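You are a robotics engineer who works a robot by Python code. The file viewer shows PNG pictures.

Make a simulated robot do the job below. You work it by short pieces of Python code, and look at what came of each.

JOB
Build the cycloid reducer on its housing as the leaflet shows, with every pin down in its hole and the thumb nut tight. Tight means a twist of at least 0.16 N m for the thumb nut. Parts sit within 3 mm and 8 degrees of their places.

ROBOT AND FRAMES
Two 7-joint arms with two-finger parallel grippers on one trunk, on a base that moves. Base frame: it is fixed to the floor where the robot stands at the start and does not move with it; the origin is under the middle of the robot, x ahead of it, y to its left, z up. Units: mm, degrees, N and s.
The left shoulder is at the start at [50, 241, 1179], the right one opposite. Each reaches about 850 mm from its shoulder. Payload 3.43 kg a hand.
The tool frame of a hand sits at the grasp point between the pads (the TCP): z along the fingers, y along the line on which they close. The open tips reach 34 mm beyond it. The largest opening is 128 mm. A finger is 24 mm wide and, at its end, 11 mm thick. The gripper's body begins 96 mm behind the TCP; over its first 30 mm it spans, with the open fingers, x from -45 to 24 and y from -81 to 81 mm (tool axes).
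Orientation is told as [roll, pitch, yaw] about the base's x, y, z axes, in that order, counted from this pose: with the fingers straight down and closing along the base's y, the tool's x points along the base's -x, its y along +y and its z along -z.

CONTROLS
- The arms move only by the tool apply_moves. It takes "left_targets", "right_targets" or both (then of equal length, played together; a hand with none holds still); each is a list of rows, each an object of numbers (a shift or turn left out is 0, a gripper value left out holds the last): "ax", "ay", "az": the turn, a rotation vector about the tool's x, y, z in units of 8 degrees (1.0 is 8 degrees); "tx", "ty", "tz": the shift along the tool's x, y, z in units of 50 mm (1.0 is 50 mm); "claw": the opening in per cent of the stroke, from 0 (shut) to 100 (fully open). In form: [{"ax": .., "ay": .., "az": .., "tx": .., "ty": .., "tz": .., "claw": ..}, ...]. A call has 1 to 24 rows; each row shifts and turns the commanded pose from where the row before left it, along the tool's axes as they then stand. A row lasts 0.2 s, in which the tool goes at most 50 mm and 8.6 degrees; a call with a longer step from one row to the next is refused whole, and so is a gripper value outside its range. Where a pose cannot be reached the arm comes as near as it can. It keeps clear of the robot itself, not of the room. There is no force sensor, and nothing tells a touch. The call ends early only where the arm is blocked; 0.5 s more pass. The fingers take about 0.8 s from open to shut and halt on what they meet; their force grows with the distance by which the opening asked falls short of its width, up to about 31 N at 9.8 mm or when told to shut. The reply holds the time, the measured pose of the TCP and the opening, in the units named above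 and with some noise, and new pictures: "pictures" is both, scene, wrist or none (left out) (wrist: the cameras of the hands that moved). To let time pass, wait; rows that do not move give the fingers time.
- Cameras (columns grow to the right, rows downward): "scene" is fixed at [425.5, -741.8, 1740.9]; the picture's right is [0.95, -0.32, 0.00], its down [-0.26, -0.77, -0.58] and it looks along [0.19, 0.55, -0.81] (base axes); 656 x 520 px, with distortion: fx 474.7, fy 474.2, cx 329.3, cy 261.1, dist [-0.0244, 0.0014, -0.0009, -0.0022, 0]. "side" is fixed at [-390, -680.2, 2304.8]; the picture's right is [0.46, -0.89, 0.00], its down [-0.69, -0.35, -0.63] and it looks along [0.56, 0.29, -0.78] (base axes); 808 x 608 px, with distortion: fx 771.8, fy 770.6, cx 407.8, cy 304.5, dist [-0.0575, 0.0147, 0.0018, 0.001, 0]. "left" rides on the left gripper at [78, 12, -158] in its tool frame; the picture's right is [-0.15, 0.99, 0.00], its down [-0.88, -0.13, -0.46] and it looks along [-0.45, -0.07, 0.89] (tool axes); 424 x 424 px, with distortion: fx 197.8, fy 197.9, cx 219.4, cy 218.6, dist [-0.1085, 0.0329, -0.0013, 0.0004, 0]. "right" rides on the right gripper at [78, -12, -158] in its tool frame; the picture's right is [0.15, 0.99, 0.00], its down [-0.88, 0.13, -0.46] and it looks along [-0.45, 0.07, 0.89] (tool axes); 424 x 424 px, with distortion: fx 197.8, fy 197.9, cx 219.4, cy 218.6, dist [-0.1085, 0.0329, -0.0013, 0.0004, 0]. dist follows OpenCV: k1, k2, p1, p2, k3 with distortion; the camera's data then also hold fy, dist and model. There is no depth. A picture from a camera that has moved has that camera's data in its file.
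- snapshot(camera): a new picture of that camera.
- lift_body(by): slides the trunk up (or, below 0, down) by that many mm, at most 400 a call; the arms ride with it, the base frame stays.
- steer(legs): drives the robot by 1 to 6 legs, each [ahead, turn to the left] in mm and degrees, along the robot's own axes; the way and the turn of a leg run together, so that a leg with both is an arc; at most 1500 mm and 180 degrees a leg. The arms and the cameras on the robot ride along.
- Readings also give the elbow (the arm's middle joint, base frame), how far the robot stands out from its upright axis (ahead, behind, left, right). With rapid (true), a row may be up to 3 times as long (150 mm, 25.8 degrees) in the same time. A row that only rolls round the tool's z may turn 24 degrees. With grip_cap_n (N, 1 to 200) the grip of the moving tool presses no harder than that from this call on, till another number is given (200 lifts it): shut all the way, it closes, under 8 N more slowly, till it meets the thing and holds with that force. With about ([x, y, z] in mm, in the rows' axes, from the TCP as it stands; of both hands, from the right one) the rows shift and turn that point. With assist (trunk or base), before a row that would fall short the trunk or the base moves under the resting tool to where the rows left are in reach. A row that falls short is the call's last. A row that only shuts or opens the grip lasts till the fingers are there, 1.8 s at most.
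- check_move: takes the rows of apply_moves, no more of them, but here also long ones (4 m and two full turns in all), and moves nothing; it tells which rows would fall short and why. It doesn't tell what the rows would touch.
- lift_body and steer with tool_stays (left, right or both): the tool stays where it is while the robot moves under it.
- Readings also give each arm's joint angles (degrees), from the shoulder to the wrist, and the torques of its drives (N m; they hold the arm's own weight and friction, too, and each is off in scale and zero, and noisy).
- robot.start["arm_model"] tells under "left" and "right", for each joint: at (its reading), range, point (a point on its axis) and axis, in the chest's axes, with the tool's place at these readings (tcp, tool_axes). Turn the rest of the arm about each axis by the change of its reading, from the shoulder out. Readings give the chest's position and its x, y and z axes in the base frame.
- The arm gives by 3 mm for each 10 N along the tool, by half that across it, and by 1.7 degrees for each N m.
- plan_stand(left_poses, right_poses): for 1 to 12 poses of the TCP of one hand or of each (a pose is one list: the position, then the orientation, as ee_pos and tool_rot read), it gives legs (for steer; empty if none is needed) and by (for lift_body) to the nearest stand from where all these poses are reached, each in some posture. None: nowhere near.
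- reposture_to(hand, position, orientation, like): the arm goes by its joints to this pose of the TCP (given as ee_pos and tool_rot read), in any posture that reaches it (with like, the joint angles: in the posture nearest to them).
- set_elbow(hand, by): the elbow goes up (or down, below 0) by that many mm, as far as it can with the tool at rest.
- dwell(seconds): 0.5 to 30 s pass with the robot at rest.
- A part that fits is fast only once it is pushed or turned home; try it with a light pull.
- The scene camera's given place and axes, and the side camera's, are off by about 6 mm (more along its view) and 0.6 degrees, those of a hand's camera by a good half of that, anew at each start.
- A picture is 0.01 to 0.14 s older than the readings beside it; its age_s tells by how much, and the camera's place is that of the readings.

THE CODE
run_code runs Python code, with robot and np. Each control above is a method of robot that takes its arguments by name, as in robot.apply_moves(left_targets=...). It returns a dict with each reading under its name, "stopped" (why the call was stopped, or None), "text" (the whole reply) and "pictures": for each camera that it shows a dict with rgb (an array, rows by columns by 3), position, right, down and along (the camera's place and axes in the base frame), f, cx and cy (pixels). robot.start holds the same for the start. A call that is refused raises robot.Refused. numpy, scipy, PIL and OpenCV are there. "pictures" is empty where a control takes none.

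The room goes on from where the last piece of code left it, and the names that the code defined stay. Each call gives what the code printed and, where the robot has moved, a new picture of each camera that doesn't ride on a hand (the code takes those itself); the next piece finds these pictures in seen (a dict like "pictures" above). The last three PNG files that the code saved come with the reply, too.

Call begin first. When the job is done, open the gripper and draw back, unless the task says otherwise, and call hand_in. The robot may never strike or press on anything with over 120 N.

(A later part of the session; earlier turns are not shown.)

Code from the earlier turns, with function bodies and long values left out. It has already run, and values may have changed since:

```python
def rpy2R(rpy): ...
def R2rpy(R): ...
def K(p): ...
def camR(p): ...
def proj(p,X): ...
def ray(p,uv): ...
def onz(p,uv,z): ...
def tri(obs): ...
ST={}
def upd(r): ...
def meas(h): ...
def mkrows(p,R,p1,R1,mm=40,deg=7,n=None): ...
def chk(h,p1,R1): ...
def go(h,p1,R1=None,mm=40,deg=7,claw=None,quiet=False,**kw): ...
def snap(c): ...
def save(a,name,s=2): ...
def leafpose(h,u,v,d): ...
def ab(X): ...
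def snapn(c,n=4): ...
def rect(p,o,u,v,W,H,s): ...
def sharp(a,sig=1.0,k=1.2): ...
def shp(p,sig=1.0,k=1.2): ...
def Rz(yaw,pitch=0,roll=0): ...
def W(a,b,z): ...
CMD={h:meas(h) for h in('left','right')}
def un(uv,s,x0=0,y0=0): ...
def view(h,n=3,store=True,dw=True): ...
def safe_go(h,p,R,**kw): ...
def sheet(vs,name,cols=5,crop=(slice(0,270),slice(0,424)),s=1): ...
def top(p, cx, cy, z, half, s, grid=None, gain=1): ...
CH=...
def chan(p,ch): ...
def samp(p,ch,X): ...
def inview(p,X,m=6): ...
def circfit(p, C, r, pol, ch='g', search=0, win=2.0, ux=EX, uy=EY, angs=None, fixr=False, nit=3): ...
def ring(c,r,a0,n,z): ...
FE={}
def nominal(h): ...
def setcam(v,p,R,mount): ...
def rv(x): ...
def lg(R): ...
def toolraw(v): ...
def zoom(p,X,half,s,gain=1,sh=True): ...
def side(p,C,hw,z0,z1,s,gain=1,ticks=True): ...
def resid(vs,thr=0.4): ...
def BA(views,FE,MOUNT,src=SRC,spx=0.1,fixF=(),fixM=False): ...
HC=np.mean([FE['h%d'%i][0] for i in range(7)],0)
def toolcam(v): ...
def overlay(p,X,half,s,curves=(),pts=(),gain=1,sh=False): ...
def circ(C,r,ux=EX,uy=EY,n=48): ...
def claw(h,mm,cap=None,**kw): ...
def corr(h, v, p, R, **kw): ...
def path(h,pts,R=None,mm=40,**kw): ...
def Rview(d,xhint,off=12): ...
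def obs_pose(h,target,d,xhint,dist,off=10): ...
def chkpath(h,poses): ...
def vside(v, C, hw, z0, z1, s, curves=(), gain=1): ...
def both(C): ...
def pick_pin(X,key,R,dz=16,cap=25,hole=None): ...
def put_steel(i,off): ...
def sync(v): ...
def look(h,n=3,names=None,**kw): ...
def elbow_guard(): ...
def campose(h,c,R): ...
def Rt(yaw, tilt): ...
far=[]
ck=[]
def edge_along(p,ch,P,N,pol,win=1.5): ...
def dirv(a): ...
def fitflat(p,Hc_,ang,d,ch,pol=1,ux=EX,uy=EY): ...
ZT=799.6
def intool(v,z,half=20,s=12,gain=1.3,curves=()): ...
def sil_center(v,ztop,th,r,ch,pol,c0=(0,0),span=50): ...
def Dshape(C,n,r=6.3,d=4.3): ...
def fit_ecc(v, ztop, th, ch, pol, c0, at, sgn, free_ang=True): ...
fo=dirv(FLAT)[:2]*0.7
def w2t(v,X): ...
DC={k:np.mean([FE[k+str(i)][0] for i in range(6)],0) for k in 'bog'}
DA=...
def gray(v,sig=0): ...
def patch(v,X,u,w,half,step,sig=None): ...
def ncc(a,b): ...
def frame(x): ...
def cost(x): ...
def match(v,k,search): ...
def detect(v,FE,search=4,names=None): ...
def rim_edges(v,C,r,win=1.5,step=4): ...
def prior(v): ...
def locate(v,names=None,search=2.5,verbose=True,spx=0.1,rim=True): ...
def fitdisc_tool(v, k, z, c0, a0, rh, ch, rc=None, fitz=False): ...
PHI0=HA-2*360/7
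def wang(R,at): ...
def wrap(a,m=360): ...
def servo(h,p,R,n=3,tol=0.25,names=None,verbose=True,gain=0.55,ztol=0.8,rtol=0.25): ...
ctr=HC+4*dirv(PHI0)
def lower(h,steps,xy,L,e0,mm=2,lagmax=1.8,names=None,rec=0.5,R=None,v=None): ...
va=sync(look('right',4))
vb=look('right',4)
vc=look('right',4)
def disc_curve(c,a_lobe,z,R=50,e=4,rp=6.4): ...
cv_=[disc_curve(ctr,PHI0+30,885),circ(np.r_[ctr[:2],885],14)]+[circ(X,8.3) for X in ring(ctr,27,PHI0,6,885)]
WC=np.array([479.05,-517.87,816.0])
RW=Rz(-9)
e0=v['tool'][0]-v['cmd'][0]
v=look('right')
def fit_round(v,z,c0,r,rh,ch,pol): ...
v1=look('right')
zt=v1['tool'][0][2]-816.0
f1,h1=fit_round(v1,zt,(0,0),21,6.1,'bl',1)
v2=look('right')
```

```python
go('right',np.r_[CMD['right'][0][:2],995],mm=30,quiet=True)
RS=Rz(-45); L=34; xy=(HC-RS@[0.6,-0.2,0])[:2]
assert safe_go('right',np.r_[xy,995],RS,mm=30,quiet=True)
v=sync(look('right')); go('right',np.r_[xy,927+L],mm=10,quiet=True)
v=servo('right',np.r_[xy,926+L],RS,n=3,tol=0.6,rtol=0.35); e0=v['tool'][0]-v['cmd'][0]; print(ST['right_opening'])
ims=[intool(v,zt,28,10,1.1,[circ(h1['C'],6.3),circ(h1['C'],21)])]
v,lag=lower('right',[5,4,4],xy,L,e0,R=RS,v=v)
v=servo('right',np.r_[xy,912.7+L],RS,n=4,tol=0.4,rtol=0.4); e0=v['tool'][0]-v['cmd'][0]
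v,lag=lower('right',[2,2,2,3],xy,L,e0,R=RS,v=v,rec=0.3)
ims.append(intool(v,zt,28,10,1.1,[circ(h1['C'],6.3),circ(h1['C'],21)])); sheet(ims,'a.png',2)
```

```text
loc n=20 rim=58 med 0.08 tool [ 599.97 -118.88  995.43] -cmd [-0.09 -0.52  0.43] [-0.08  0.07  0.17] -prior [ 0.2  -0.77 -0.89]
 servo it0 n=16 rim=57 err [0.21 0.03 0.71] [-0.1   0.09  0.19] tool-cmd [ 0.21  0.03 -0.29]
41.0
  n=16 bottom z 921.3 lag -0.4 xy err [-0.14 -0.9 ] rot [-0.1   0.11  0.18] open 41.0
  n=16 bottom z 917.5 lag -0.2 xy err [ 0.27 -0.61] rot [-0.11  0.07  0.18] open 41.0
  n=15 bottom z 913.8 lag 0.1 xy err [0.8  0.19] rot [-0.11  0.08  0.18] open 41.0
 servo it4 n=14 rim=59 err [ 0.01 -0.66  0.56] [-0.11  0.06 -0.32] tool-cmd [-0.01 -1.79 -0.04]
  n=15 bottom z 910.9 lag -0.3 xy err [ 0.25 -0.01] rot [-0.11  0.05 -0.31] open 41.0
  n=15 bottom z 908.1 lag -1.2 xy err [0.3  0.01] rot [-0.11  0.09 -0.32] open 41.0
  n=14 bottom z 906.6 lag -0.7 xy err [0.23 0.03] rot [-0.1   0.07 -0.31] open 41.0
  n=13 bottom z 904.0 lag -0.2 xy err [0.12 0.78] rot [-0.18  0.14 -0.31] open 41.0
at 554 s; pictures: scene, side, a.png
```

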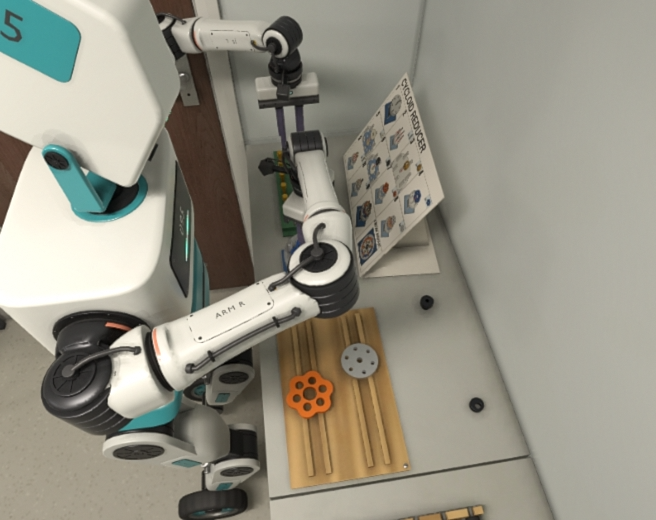

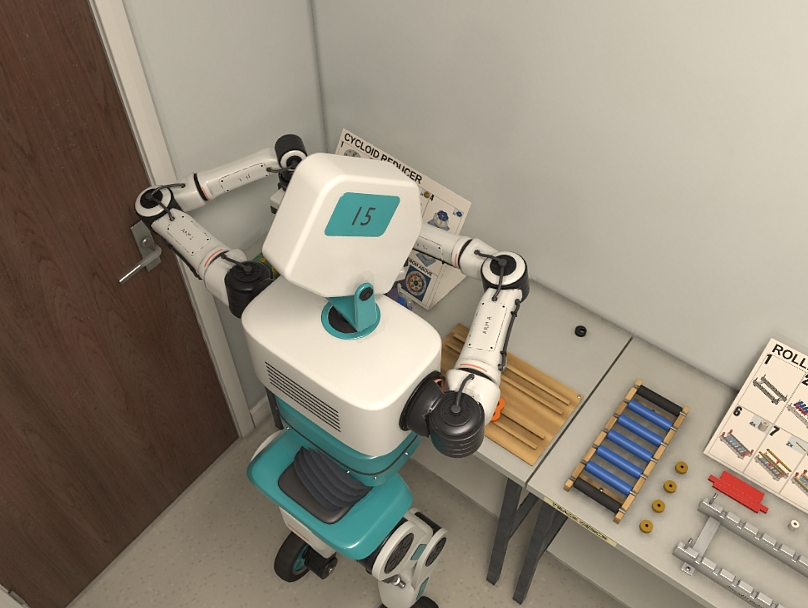

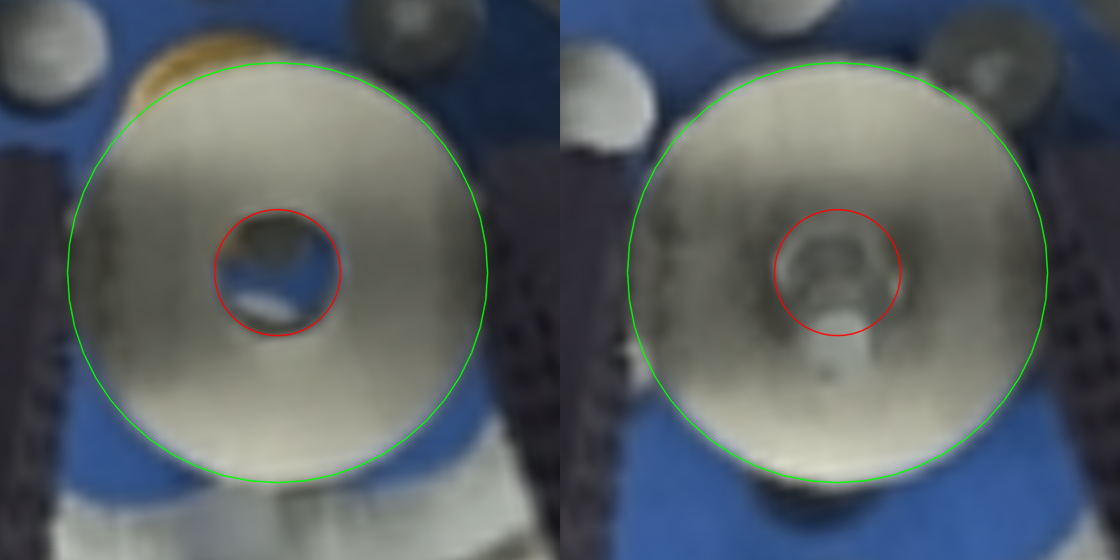

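```python
v,lag=lower('right',[6,6,4,2,1.5,1.5],xy,L,e0,R=RS,v=v,rec=0.3,lagmax=1.0)
ims=[intool(v,zt,28,10,1.1,[circ(h1['C'],6.3),circ(h1['C'],21)])]
if v['tool'][0][2]-L<886.2:
    go('right',CMD['right'][0]+[0,0,lag+1.0],quiet=True)
    claw('right',50)
    path('right',[(CMD['right'][0]+[0,0,30],8),np.r_[CMD['right'][0][:2],985]])
    v=sync(look('right',4)); ims.append(overlay(v,np.r_[HC[:2],890],35,8,[circ(np.r_[HC[:2],889],21)]))
sheet(ims,'a.png',2)
```

```text
n=14 bottom z 897.8 lag -0.5 xy err [0.03 0.59] rot [-0.13  0.04 -0.32] open 41.0
  n=13 bottom z 891.8 lag -0.4 xy err [0.07 0.72] rot [-0.12  0.08 -0.32] open 41.0
  n=13 bottom z 888.2 lag -0.1 xy err [0.05 0.71] rot [-0.11  0.1  -0.32] open 41.0
  n=13 bottom z 886.4 lag 0.2 xy err [-0.24  0.12] rot [-0.09  0.09 -0.33] open 41.0
  n=12 bottom z 886.4 lag 1.6 xy err [-0.13  0.66] rot [-0.1   0.03 -0.35] open 41.0
  RESISTS
at 561 s; pictures: scene, side, a.png
```

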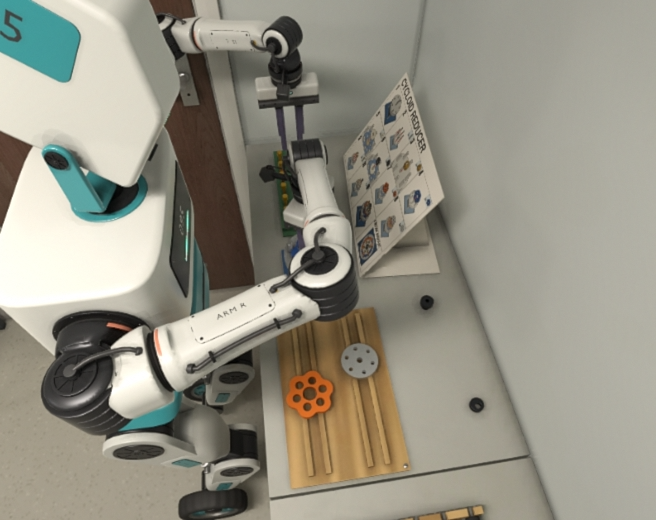

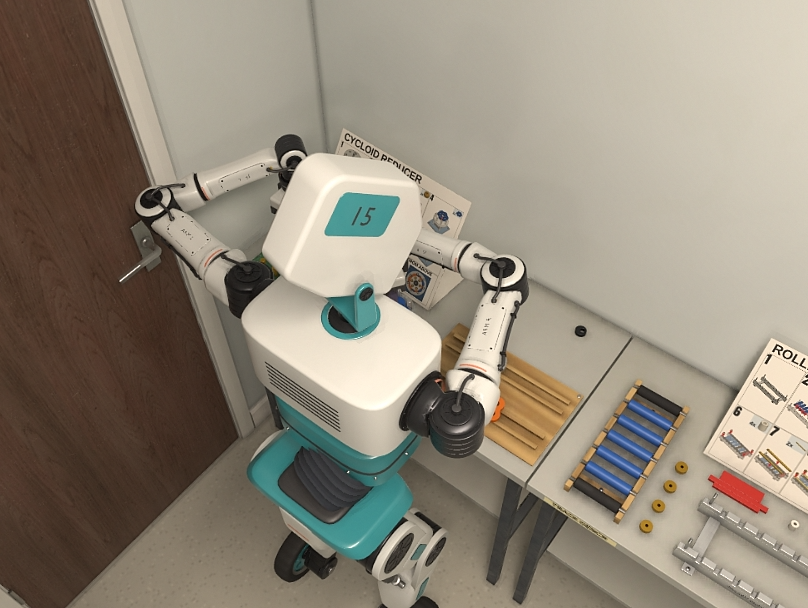

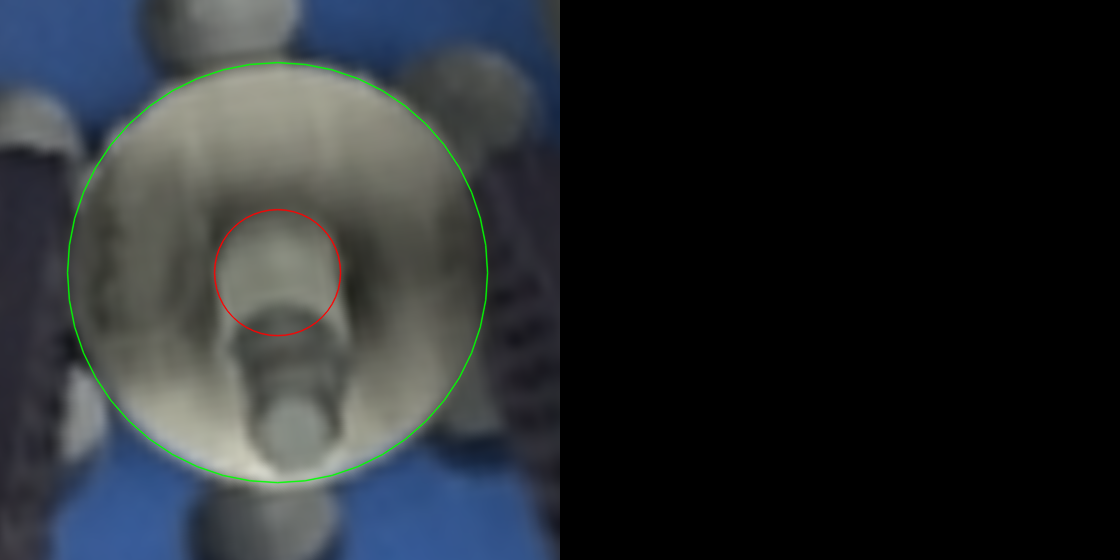

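```python
go('right',CMD['right'][0]+[0,0,2.2],quiet=True)
claw('right',50)
path('right',[(CMD['right'][0]+[0,0,30],8),np.r_[CMD['right'][0][:2],985]])
vs=[sync(look('right',4))]
for a,b,z,yaw in[(600,-110,960,-80),(650,-20,965,-10),(640,-130,960,-10)]:
    assert safe_go('right',W(a,b,z),Rz(yaw),quiet=True); vs.append(look('right',4))
CH['bm']=np.array([-1,0,1.])
def tri_circ(vs,C,r,pol,ch,rmsmax=0.35,search=1.5,**kw):
    ob=[]
    for v in vs:
        f=circfit(v,C,r,pol,ch,search,**kw)
        if f and f['rms']<rmsmax: ob.append((v,proj(v,f['C'])[0]))
    if len(ob)<2: return None
    X,e=tri(ob); return X,len(ob),np.abs(e).max()
print('spacer',tri_circ(vs,np.r_[HC[:2],890.5],21,-1,'r',0.6))
for X in ring(ctr,27,PHI0,6,885.5): print('blue hole',X,tri_circ([va,vb,vc],X,8.2,1,'bm'))
print('ecc',tri_circ([va,vb,vc],np.r_[ctr[:2],885.5],14,-1,'yb',0.8))
sheet([overlay(q,np.r_[HC[:2],890],40,5,[circ(np.r_[HC[:2],890.4],21),cv_[0]]) for q in vs],'a.png',4)
```

```text
right opening 50.0 None
loc n=19 rim=63 med 0.08 tool [ 600.88 -120.5   984.02] -cmd [ 1.04 -2.59 -0.98] [-0.13  0.03  0.31] -prior [-0.16  0.51  0.41]
loc n=10 rim=65 med 0.20 tool [ 570.55 -211.52  960.78] -cmd [-1.24  1.    0.78] [-0.02 -0.21  0.26] -prior [-0.68  0.02  0.18]
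loc n=20 rim=63 med 0.08 tool [ 635.1  -130.51  966.47] -cmd [-1.55  2.06  1.47] [-0.01 -0.07  0.06] -prior [ 0.29 -0.16 -0.06]
loc n=16 rim=34 med 0.05 tool [ 606.44 -237.09  961.83] -cmd [-1.26  2.07  1.83] [-0.06 -0.11  0.04] -prior [ 0.71 -0.15 -0.44]
spacer (array([ 599.48, -117.51,  889.83]), 4, np.float64(0.1))
blue hole [ 593.81 -148.54  885.5 ] (array([ 593.88, -148.16,  884.67]), 2, np.float64(0.1))
blue hole [ 619.27 -139.57  885.5 ] (array([ 619.64, -139.25,  884.71]), 3, np.float64(0.3))
blue hole [ 624.23 -113.03  885.5 ] (array([ 624.28, -112.41,  884.97]), 2, np.float64(0.1))
blue hole [603.73 -95.46 885.5 ] (array([603.76, -94.86, 884.7 ]), 3, np.float64(0.1))
blue hole [ 578.26 -104.44  885.5 ] (array([ 578.31, -103.98,  884.66]), 3, np.float64(0.1))
blue hole [ 573.3  -130.98  885.5 ] (array([ 573.38, -130.71,  884.04]), 2, np.float64(0.0))
ecc (array([ 598.63, -121.8 ,  885.93]), 3, np.float64(0.0))
at 571 s; pictures: scene, side, a.png
```

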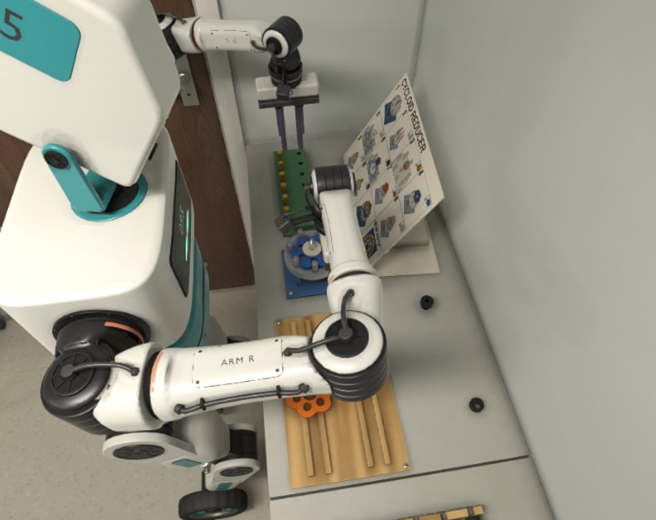

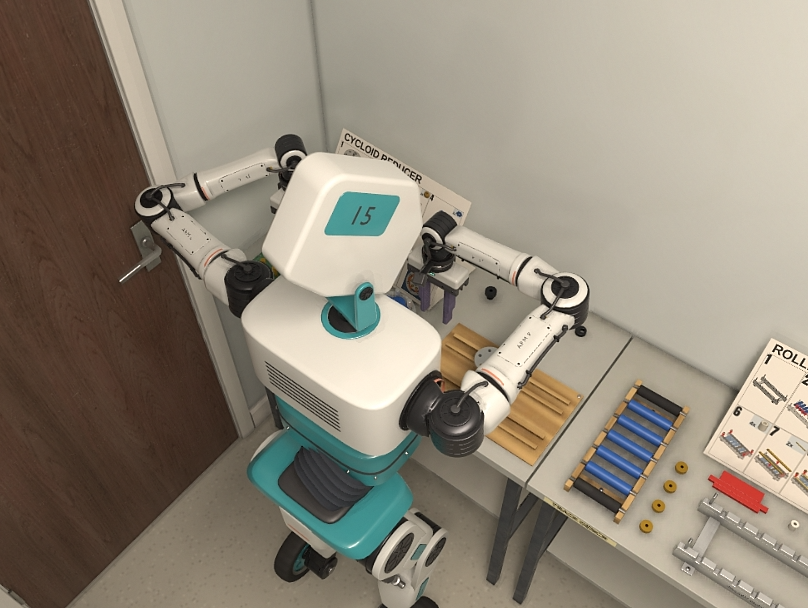

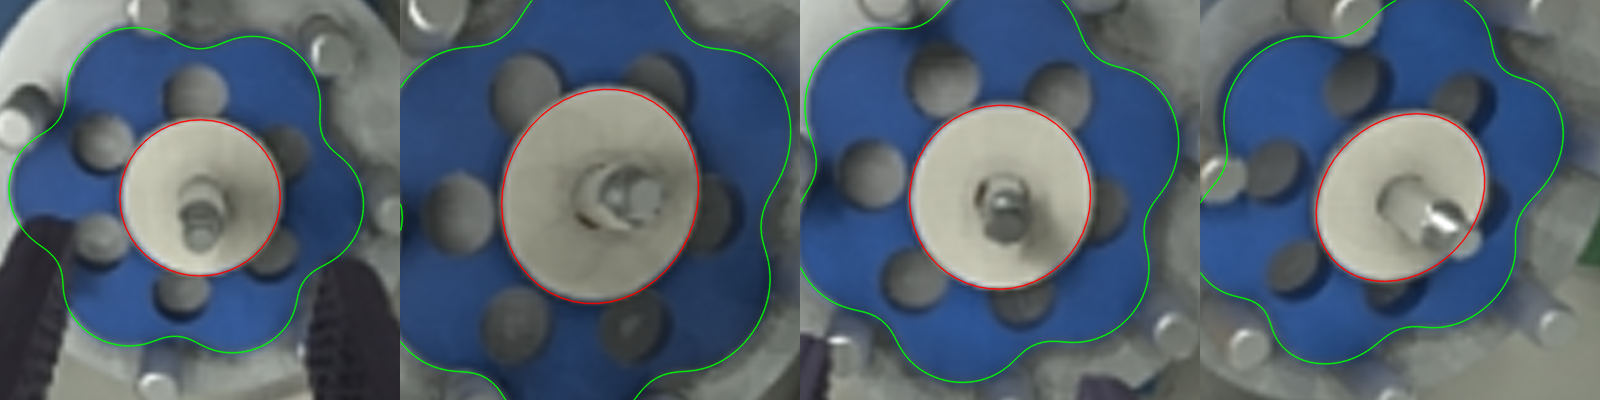

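```python
K1=np.array([806.2,-535.7,809.4])
for q in ck+far[1:2]:
    f=circfit(q,K1,14,1,'g',2,angs=np.arange(0,360,5)); print(f['C'],round(f['r'],2),round(f['rms'],2),np.round(fitflat(q,f['C']+4*dirv(-79),-79,4.3,'g',1),1))
im=[]
for q in ck:
    im.append(overlay(q,K1,24,12,[circ(K1,14),Dshape(K1+4*dirv(-79),dirv(-79))],gain=2.2))
sheet(im,'a.png',3)
claw('right',44,cap=200)
RK=Rz(-23.4)
assert safe_go('right',W(760,-300,970),RK,quiet=True)
print(chk('right',K1+[0,0,26],RK))
assert safe_go('right',K1+[0,0,110],RK,quiet=True)
print(ST['right_joint angles'],ST['chest position'])
v=sync(look('right')); go('right',K1+[0,0,50],RK,quiet=True); v=sync(look('right'))
save(overlay(v,K1,40,10,[circ(K1,14),Dshape(K1+4*dirv(-79),dirv(-79))],gain=1.5),'b.png',1)
```

```text
[ 805.86 -535.6   809.4 ] 14.05 0.57 [-89.1   4. ]
[ 805.91 -534.69  809.4 ] 14.62 0.49 [-78.5   5.1]
[ 805.89 -535.62  809.4 ] 14.04 0.49 [-79.5   4.2]
[ 805.17 -534.07  809.4 ] 14.74 0.6 [-74.5   5.5]
right opening 43.7 None
every row is in reach
[89.7, 18.9, -96.7, 43.0, -85.1, 85.3, -143.4] [224.3, -203.9, 1182.2]
no features
no features
at 578 s; pictures: scene, side, a.png, b.png
```

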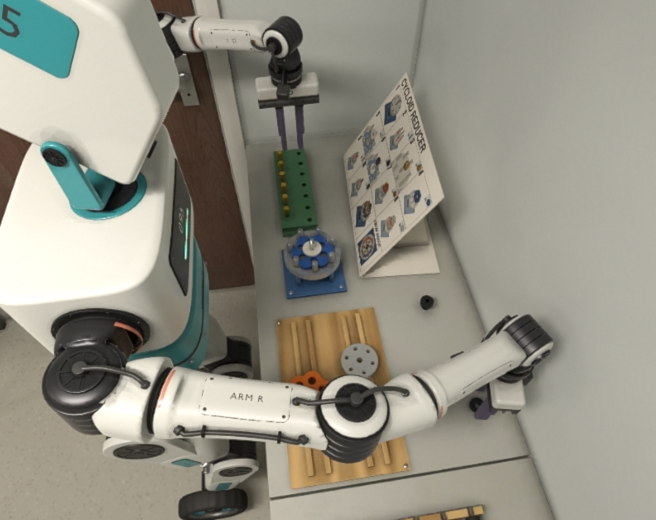

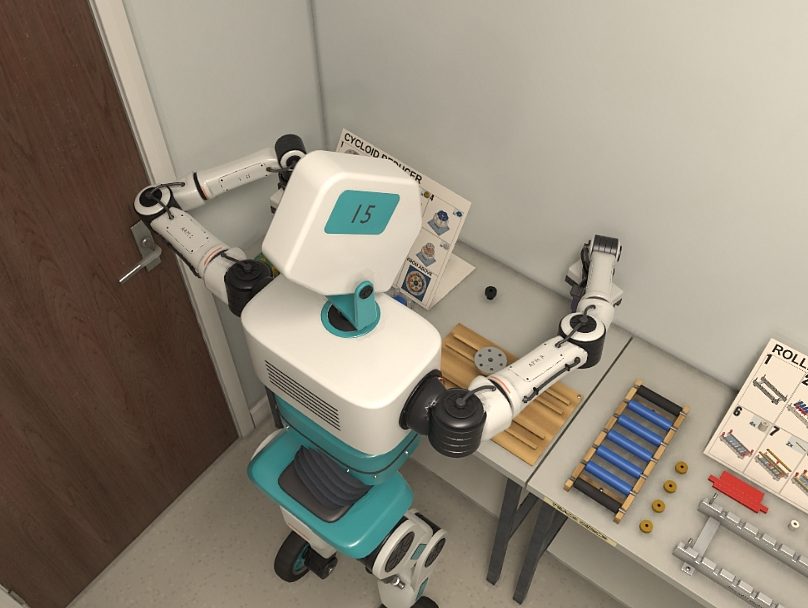

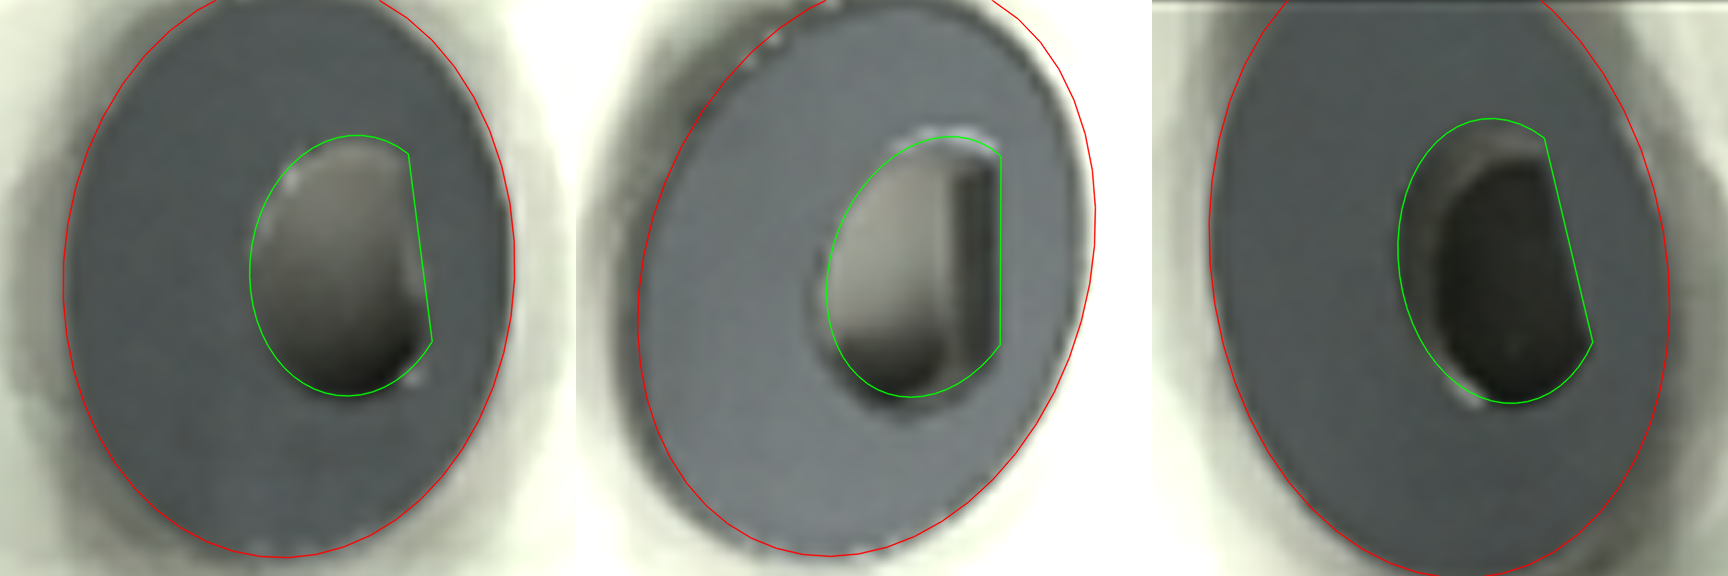

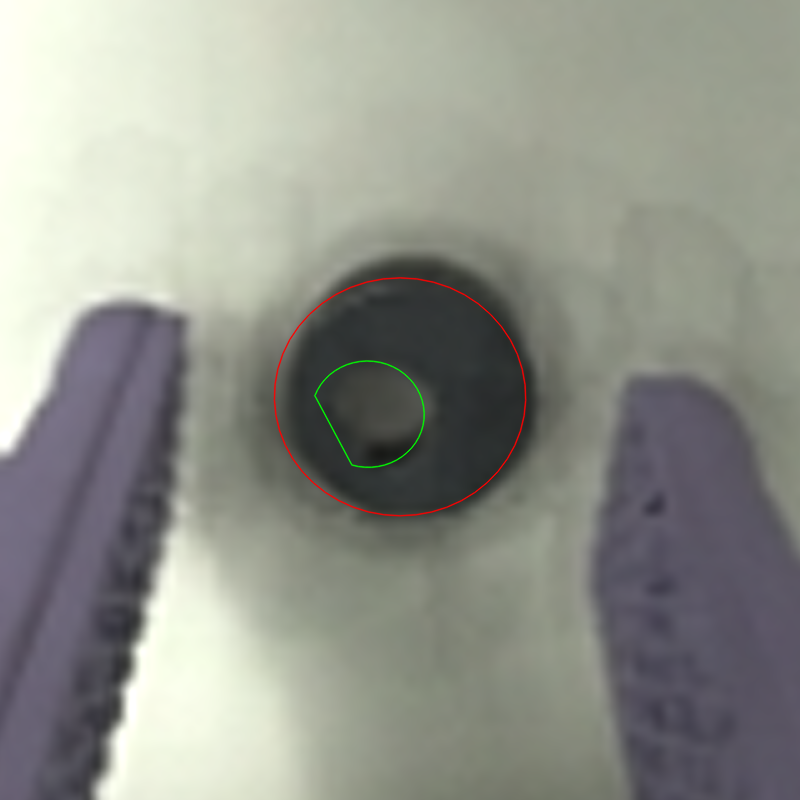

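```python
def ecc_seen(v,ztopw=809.6):
    zt=v['tool'][0][2]-ztopw; c,r,s=sil_center(v,zt,10,14,'g',1,(0,0),span=70); print(' ecc in tool',c,'r %.2f res %.2f zt %.1f'%(r,s,zt),'meas z',v['meas'][0][2],toolraw(v)[0][2]); return c,zt
c,zt=ecc_seen(v)
p=CMD['right'][0]+RK@np.r_[c,0]; p[2]=ZT+36.8
go('right',p,mm=5,quiet=True)
for i in range(3):
    v=look('right',verbose=False); c,zt=ecc_seen(v); dz=ZT+36.8-v['tool'][0][2]
    if np.linalg.norm(c)<0.8 and abs(dz)<0.8: break
    go('right',CMD['right'][0]+0.6*(RK@np.r_[c,0]+[0,0,dz]),quiet=True)
claw('right',0,cap=25)
v1=look('right',4,verbose=False); c,zt=ecc_seen(v1)
go('right',CMD['right'][0]+[0,0,15],mm=5,quiet=True)
go('right',CMD['right'][0]+[0,0,90],quiet=True)
v2=look('right',5); print(ST['right_opening'])
nt=v1['tool'][1].T@dirv(-79.3); at=np.degrees(np.arctan2(nt[1],nt[0]))
C,hole_t,nt=fit_ecc(v2,zt,10,'g',1,c,at,1)
sheet([intool(q,zt,18,20,2,[circ(C+[0,0,zt+.4],14),circ(C+[0,0,zt+9.6],14),Dshape(hole_t+[0,0,zt+.4],nt),Dshape(hole_t+[0,0,zt+9.6],nt)]) for q in (v1,v2)],'a.png',2)
```

```text
ecc in tool [-0.1   1.74] r 14.00 res 0.28 zt 49.4 meas z 857.7 860.2242822344607
 ecc in tool [ 0.55 -0.89] r 13.96 res 0.47 zt 27.6 meas z 836.0 838.4206536661256
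 ecc in tool [ 0.68 -0.73] r 13.94 res 0.45 zt 27.7 meas z 836.0 838.5320112515651
 ecc in tool [-0.29 -0.37] r 13.97 res 0.46 zt 26.0 meas z 835.2 835.9692944904023
right opening 27.3 None
 ecc in tool [ 0.2  -0.08] r 14.01 res 0.57 zt 27.8 meas z 836.5 838.2175662373763
no features
27.3
centre [ 0.26 -0.07] dang -0.6 dr -0.06 dh -0.03 res 0.16
at 587 s; pictures: scene, side, a.png
```

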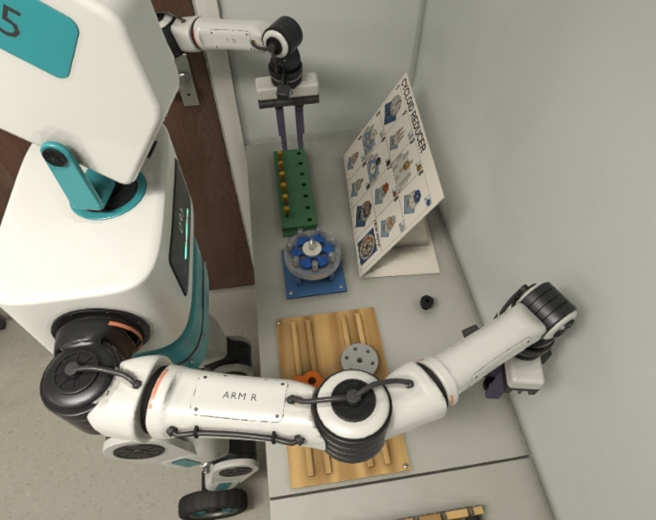

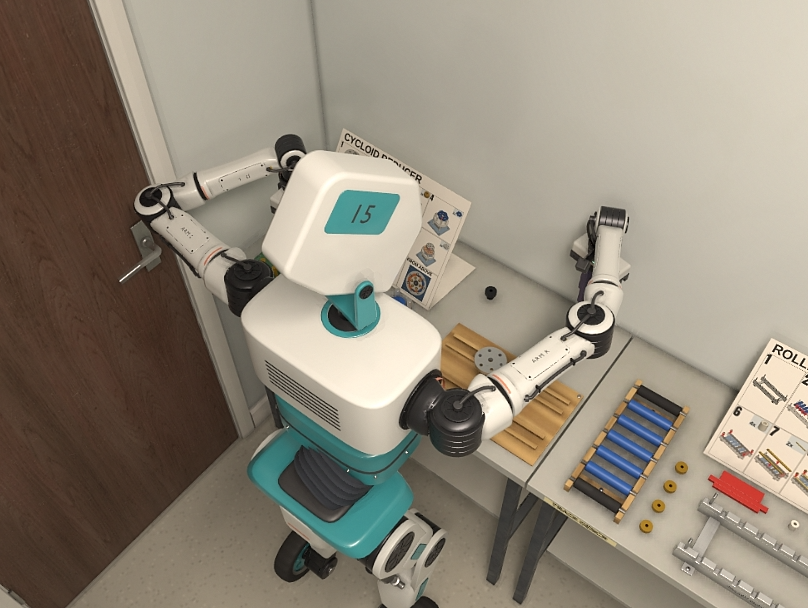

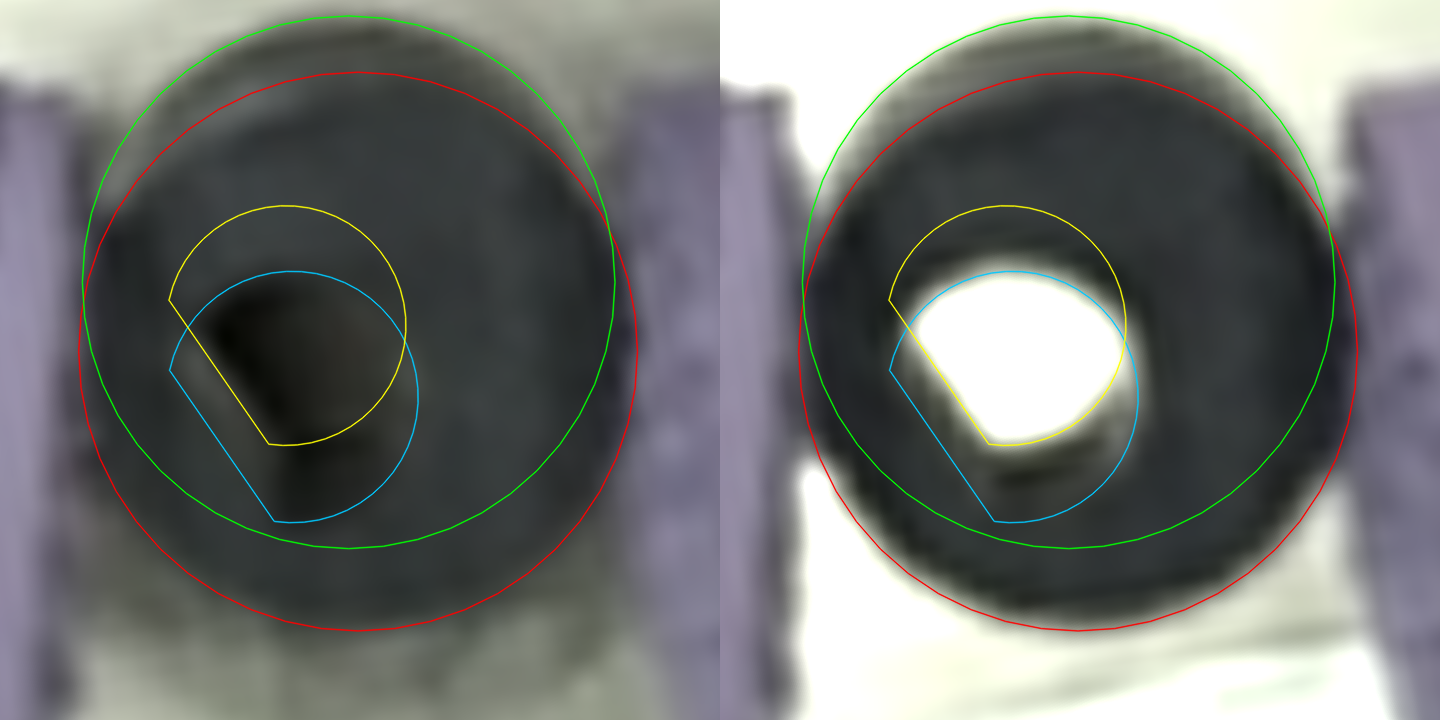

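```python
zt=27.3; C,hole_t,nt=fit_ecc(v2,zt,10,'g',1,C[:2],at,1)
RKp=Rz(-45); nw=RKp@nt; RKp=rv([0,0,wrap(PHI0-np.degrees(np.arctan2(nw[1],nw[0])))])@RKp; print(R2rpy(RKp))
L=zt+10; xy=(HC-RKp@hole_t)[:2]
assert safe_go('right',W(740,-250,995),RKp,quiet=True)
assert safe_go('right',np.r_[xy,995],RKp,quiet=True)
v=sync(look('right')); go('right',np.r_[xy+fo,927+L],mm=10,quiet=True)
v=servo('right',np.r_[xy+fo,925.5+L],RKp,n=5,tol=0.45,rtol=0.4); e0=v['tool'][0]-v['cmd'][0]
v,lag=lower('right',[5,4,4],xy+fo*0.5,L,e0,R=RKp,v=v)
assert lag<1.8
v=servo('right',np.r_[xy,912.5+L],RKp,n=6,tol=0.35,rtol=0.4); e0=v['tool'][0]-v['cmd'][0]
ims=[intool(v,zt,18,18,1.8,[w2t(v,circ(np.r_[HC[:2],922.5],3.4)),Dshape(hole_t+[0,0,zt+.2],nt)])]
v,lag=lower('right',[3,2,3],xy,L,e0,R=RKp,v=v,rec=0.3)
ims.append(intool(v,zt,18,18,1.8,[w2t(v,circ(np.r_[HC[:2],922.5],3.4)),Dshape(hole_t+[0,0,zt+.2],nt)])); sheet(ims,'a.png',2)
```

```text
centre [ 0.45 -0.09] dang -0.7 dr -0.10 dh -0.04 res 0.16
[  0.     0.   -45.32]
loc n=24 rim=56 med 0.08 tool [ 600.56 -114.21  993.73] -cmd [-0.05  0.18 -1.27] [ 0.01 -0.12  0.11] -prior [ 0.61 -0.32 -0.44]
 servo it1 n=19 rim=55 err [-0.13  0.08  0.32] [-0.02 -0.15  0.11] tool-cmd [-0.29  0.16  1.25]
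  n=19 bottom z 920.8 lag -0.0 xy err [0.21 0.63] rot [-0.02 -0.13  0.11] open 27.3
  n=17 bottom z 916.5 lag -0.3 xy err [-0.81 -0.09] rot [-0.02 -0.11  0.11] open 27.3
  n=16 bottom z 912.9 lag 0.1 xy err [ 0.17 -0.29] rot [-0.01 -0.12  0.1 ] open 27.3
 servo it5 n=17 rim=53 err [ 0.19 -0.27 -0.35] [-0.02 -0.09  0.1 ] tool-cmd [-0.14  0.76  1.01]
  n=16 bottom z 910.0 lag 0.9 xy err [ 0.2  -0.28] rot [-0.   -0.09  0.1 ] open 27.3
  n=16 bottom z 908.3 lag 1.1 xy err [ 0.15 -0.18] rot [-0.02 -0.13  0.12] open 27.3
  n=16 bottom z 904.4 lag 0.2 xy err [-0.19 -0.08] rot [-0.04 -0.18  0.1 ] open 27.3
at 606 s; pictures: scene, side, a.png
```

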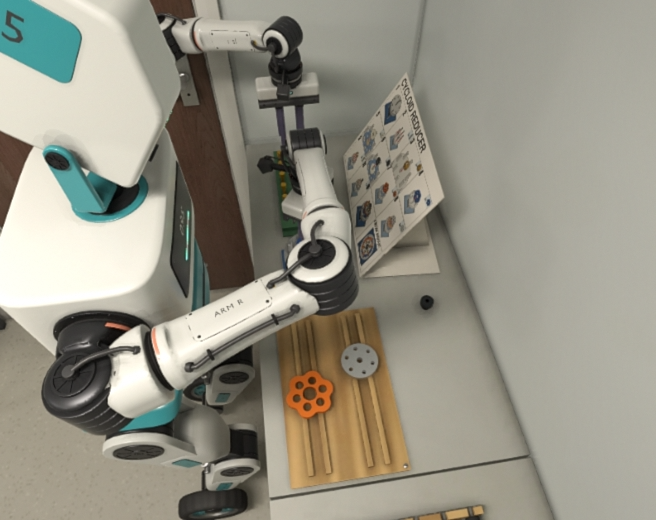

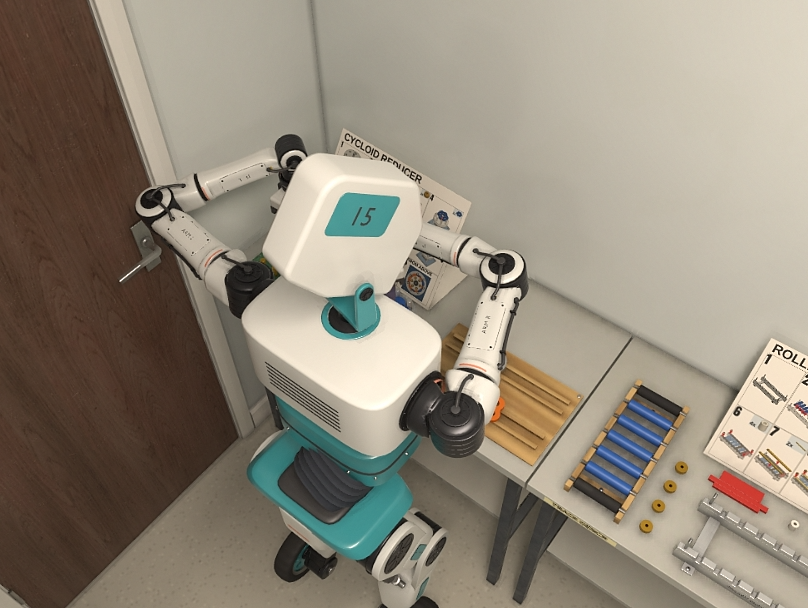

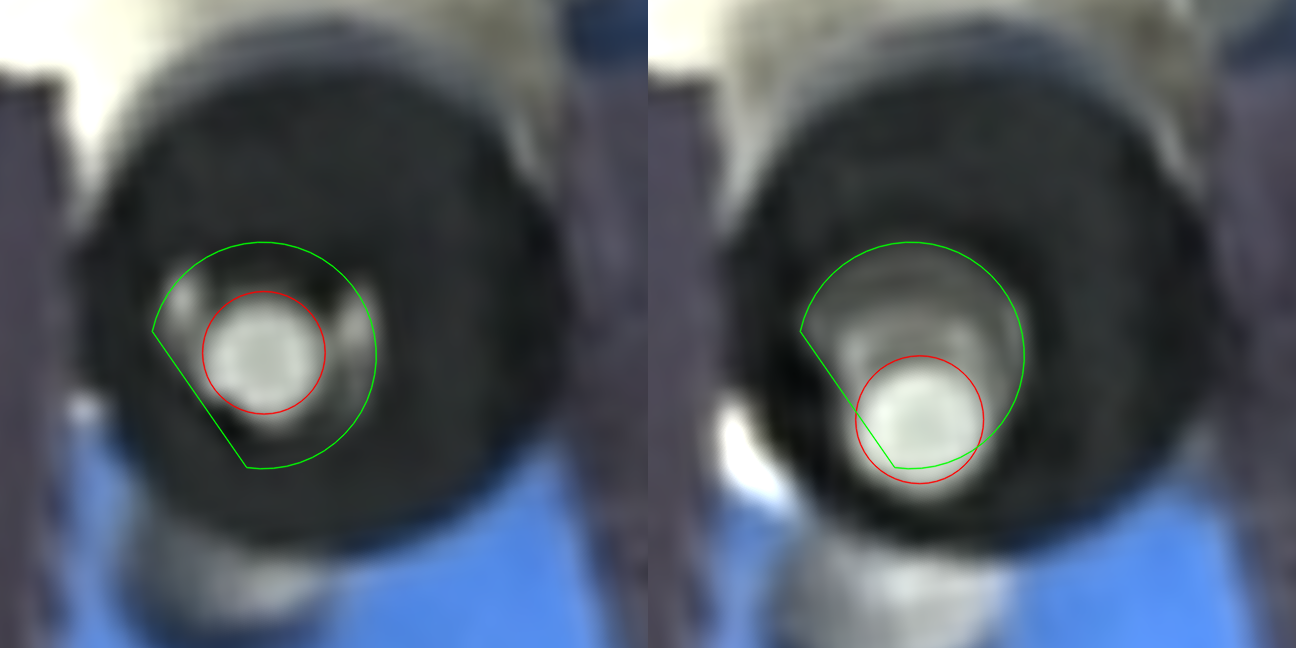

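```python
v,lag=lower('right',[6,5,2.5,1.5,1.5,1],xy,L,e0,R=RKp,v=v,rec=0.3,lagmax=1.7)
if v['tool'][0][2]-L<891.2:
    go('right',CMD['right'][0]+[0,0,lag],quiet=True)
    claw('right',38)
    path('right',[(CMD['right'][0]+[0,0,30],8),np.r_[CMD['right'][0][:2],990]])
    vs=[sync(look('right',4))]
    assert safe_go('right',W(640,-130,970),Rz(-10),quiet=True); vs.append(look('right',4))
    ctr2=HC-4*dirv(PHI0)
    sheet([overlay(q,np.r_[HC[:2],895],35,8,[circ(np.r_[HC[:2],889.9],21),circ(np.r_[ctr2[:2],899.9],14)],gain=1.4) for q in vs],'a.png',2)
```

```text
n=16 bottom z 898.1 lag -0.0 xy err [-0.2  -0.15] rot [-0.02 -0.13  0.11] open 27.3
  n=14 bottom z 893.3 lag 0.1 xy err [-0.18 -0.16] rot [-0.02 -0.13  0.11] open 27.3
  n=14 bottom z 891.5 lag 0.9 xy err [-0.2  -0.22] rot [-0.01 -0.12  0.11] open 27.3
  n=14 bottom z 889.8 lag 0.6 xy err [-0.19 -0.14] rot [-0.01 -0.13  0.11] open 27.3
  n=14 bottom z 889.4 lag 1.7 xy err [-0.16 -0.16] rot [-0.03 -0.11  0.1 ] open 27.3
  RESISTS
right opening 38.1 None
loc n=20 rim=51 med 0.08 tool [ 600.55 -113.78  991.7 ] -cmd [-0.52  1.21  1.7 ] [-0.04 -0.11  0.12] -prior [ 0.04 -0.55 -0.59]
loc n=18 rim=33 med 0.05 tool [ 607.78 -239.75  967.86] -cmd [ 0.08 -0.59 -2.14] [ 0.14 -0.07  0.22] -prior [-0.01  0.02 -0.56]
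at 618 s; pictures: scene, side, a.png
```

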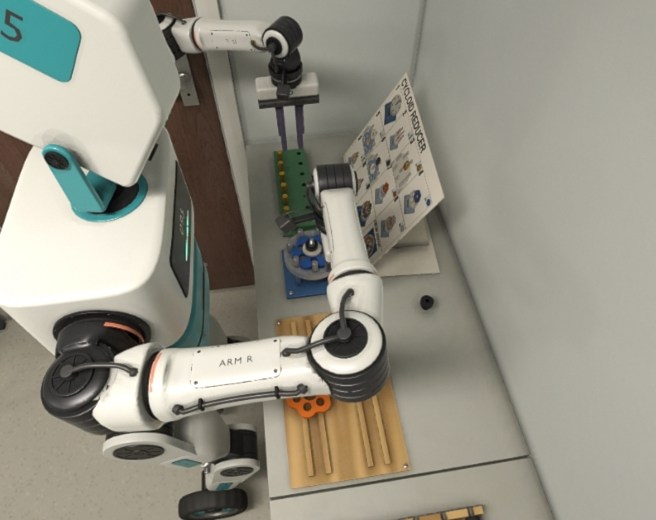

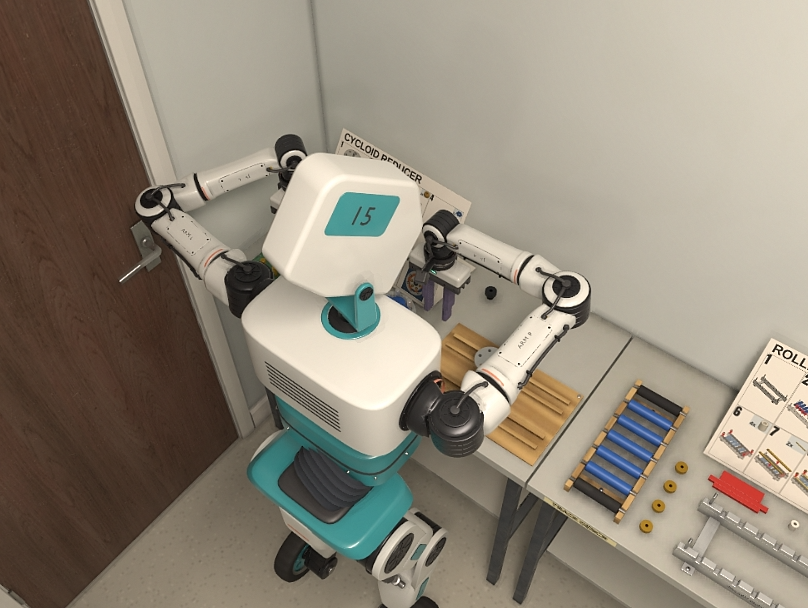

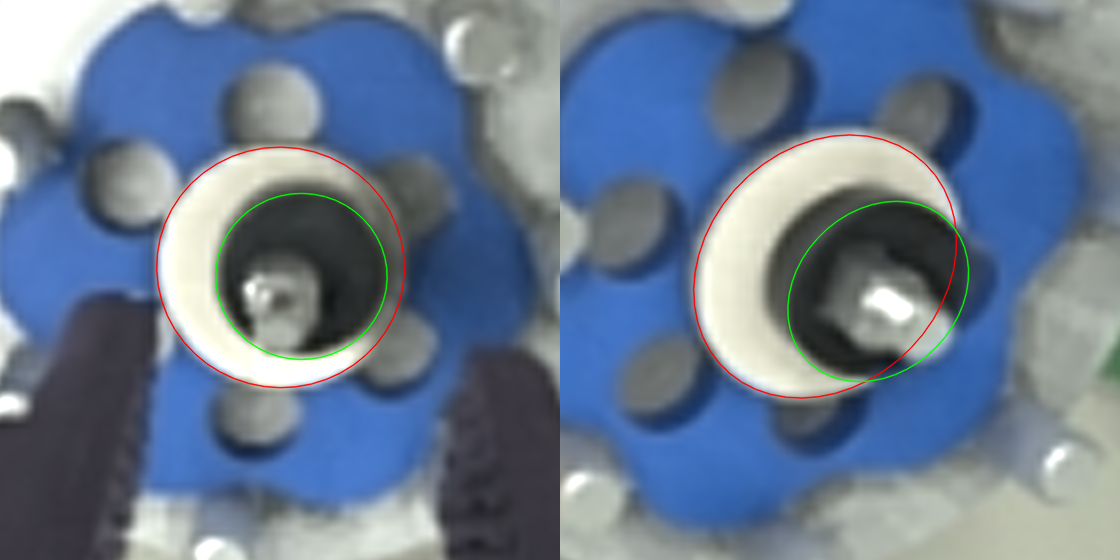

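```python
D=disc_curve((0,0),0,0); i=np.argmax(D[:,1]*(D[:,0]>0)); print('widest point',D[i],'tip',D[:,0].max())
for sh_ in (13.5,14.5,15,15.5,16):
    cx=-4+sh_; out=[]
    for a in (51.43,102.86):
        P=50*dirv(a); dx=max(abs(P[0]-cx)-12,0); dy=max(D[i,1]-P[1],P[1]-D[i,1]-15,0); out.append(round(np.hypot(dx,dy)-6,1))
    print(sh_,out)
claw('right',100,cap=200)
RD=Rz(DA['o']-60); SH=14.8; T=DC['o']-RD@[SH,0,0]; T[2]=848.3
assert safe_go('right',T+[0,0,110],RD,quiet=True)
v=sync(look('right')); go('right',T+[0,0,20],RD,quiet=True)
v=sync(look('right')); go('right',T+[0,0,0.7],RD,mm=6,quiet=True)
v=servo('right',T,RD,n=4,tol=0.6,ztol=0.6,rtol=0.4); print(list(v['obs']))
zt=v['tool'][0][2]-DC['o'][2]
x0=fitdisc_tool(v,'o',zt,(SH,0),0,8.1,'o',fitz=True)
save(v['rgb'][:280],'a.png',3)
```

```text
widest point [15.5  43.64  0.  ] tip 47.6
13.5 [np.float64(4.7), np.float64(2.6)]
14.5 [np.float64(3.8), np.float64(3.6)]
15 [np.float64(3.4), np.float64(4.1)]
15.5 [np.float64(2.9), np.float64(4.6)]
16 [np.float64(2.5), np.float64(5.1)]
right opening 100.4 None
loc n=10 rim=0 med 0.11 tool [ 507.04 -424.05  956.33] -cmd [-0.12 -1.85 -1.97] [ 0.03  0.07 -0.09] -prior [-0.36 -0.98 -0.72]
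loc n=9 rim=0 med 0.07 tool [ 506.49 -421.12  869.27] -cmd [-0.66  1.08  0.97] [ 0.03  0.02 -0.05] -prior [-0.25 -0.23 -0.68]
 servo it2 n=9 rim=0 err [-0.29  0.43 -0.28] [ 0.03  0.01 -0.05] tool-cmd [ 1.68  0.28 -0.34]
['o0', 'o1', 'o2', 'o3', 'o4', 'o5', 'g0', 'g1', 'g2']
holes [0, 1, 2, 3, 4, 5] x,y,ang,z,tilt [14.12  0.    0.07 26.91  0.1   0.08] res px 0.0176
at 628 s; pictures: scene, side, a.png
```

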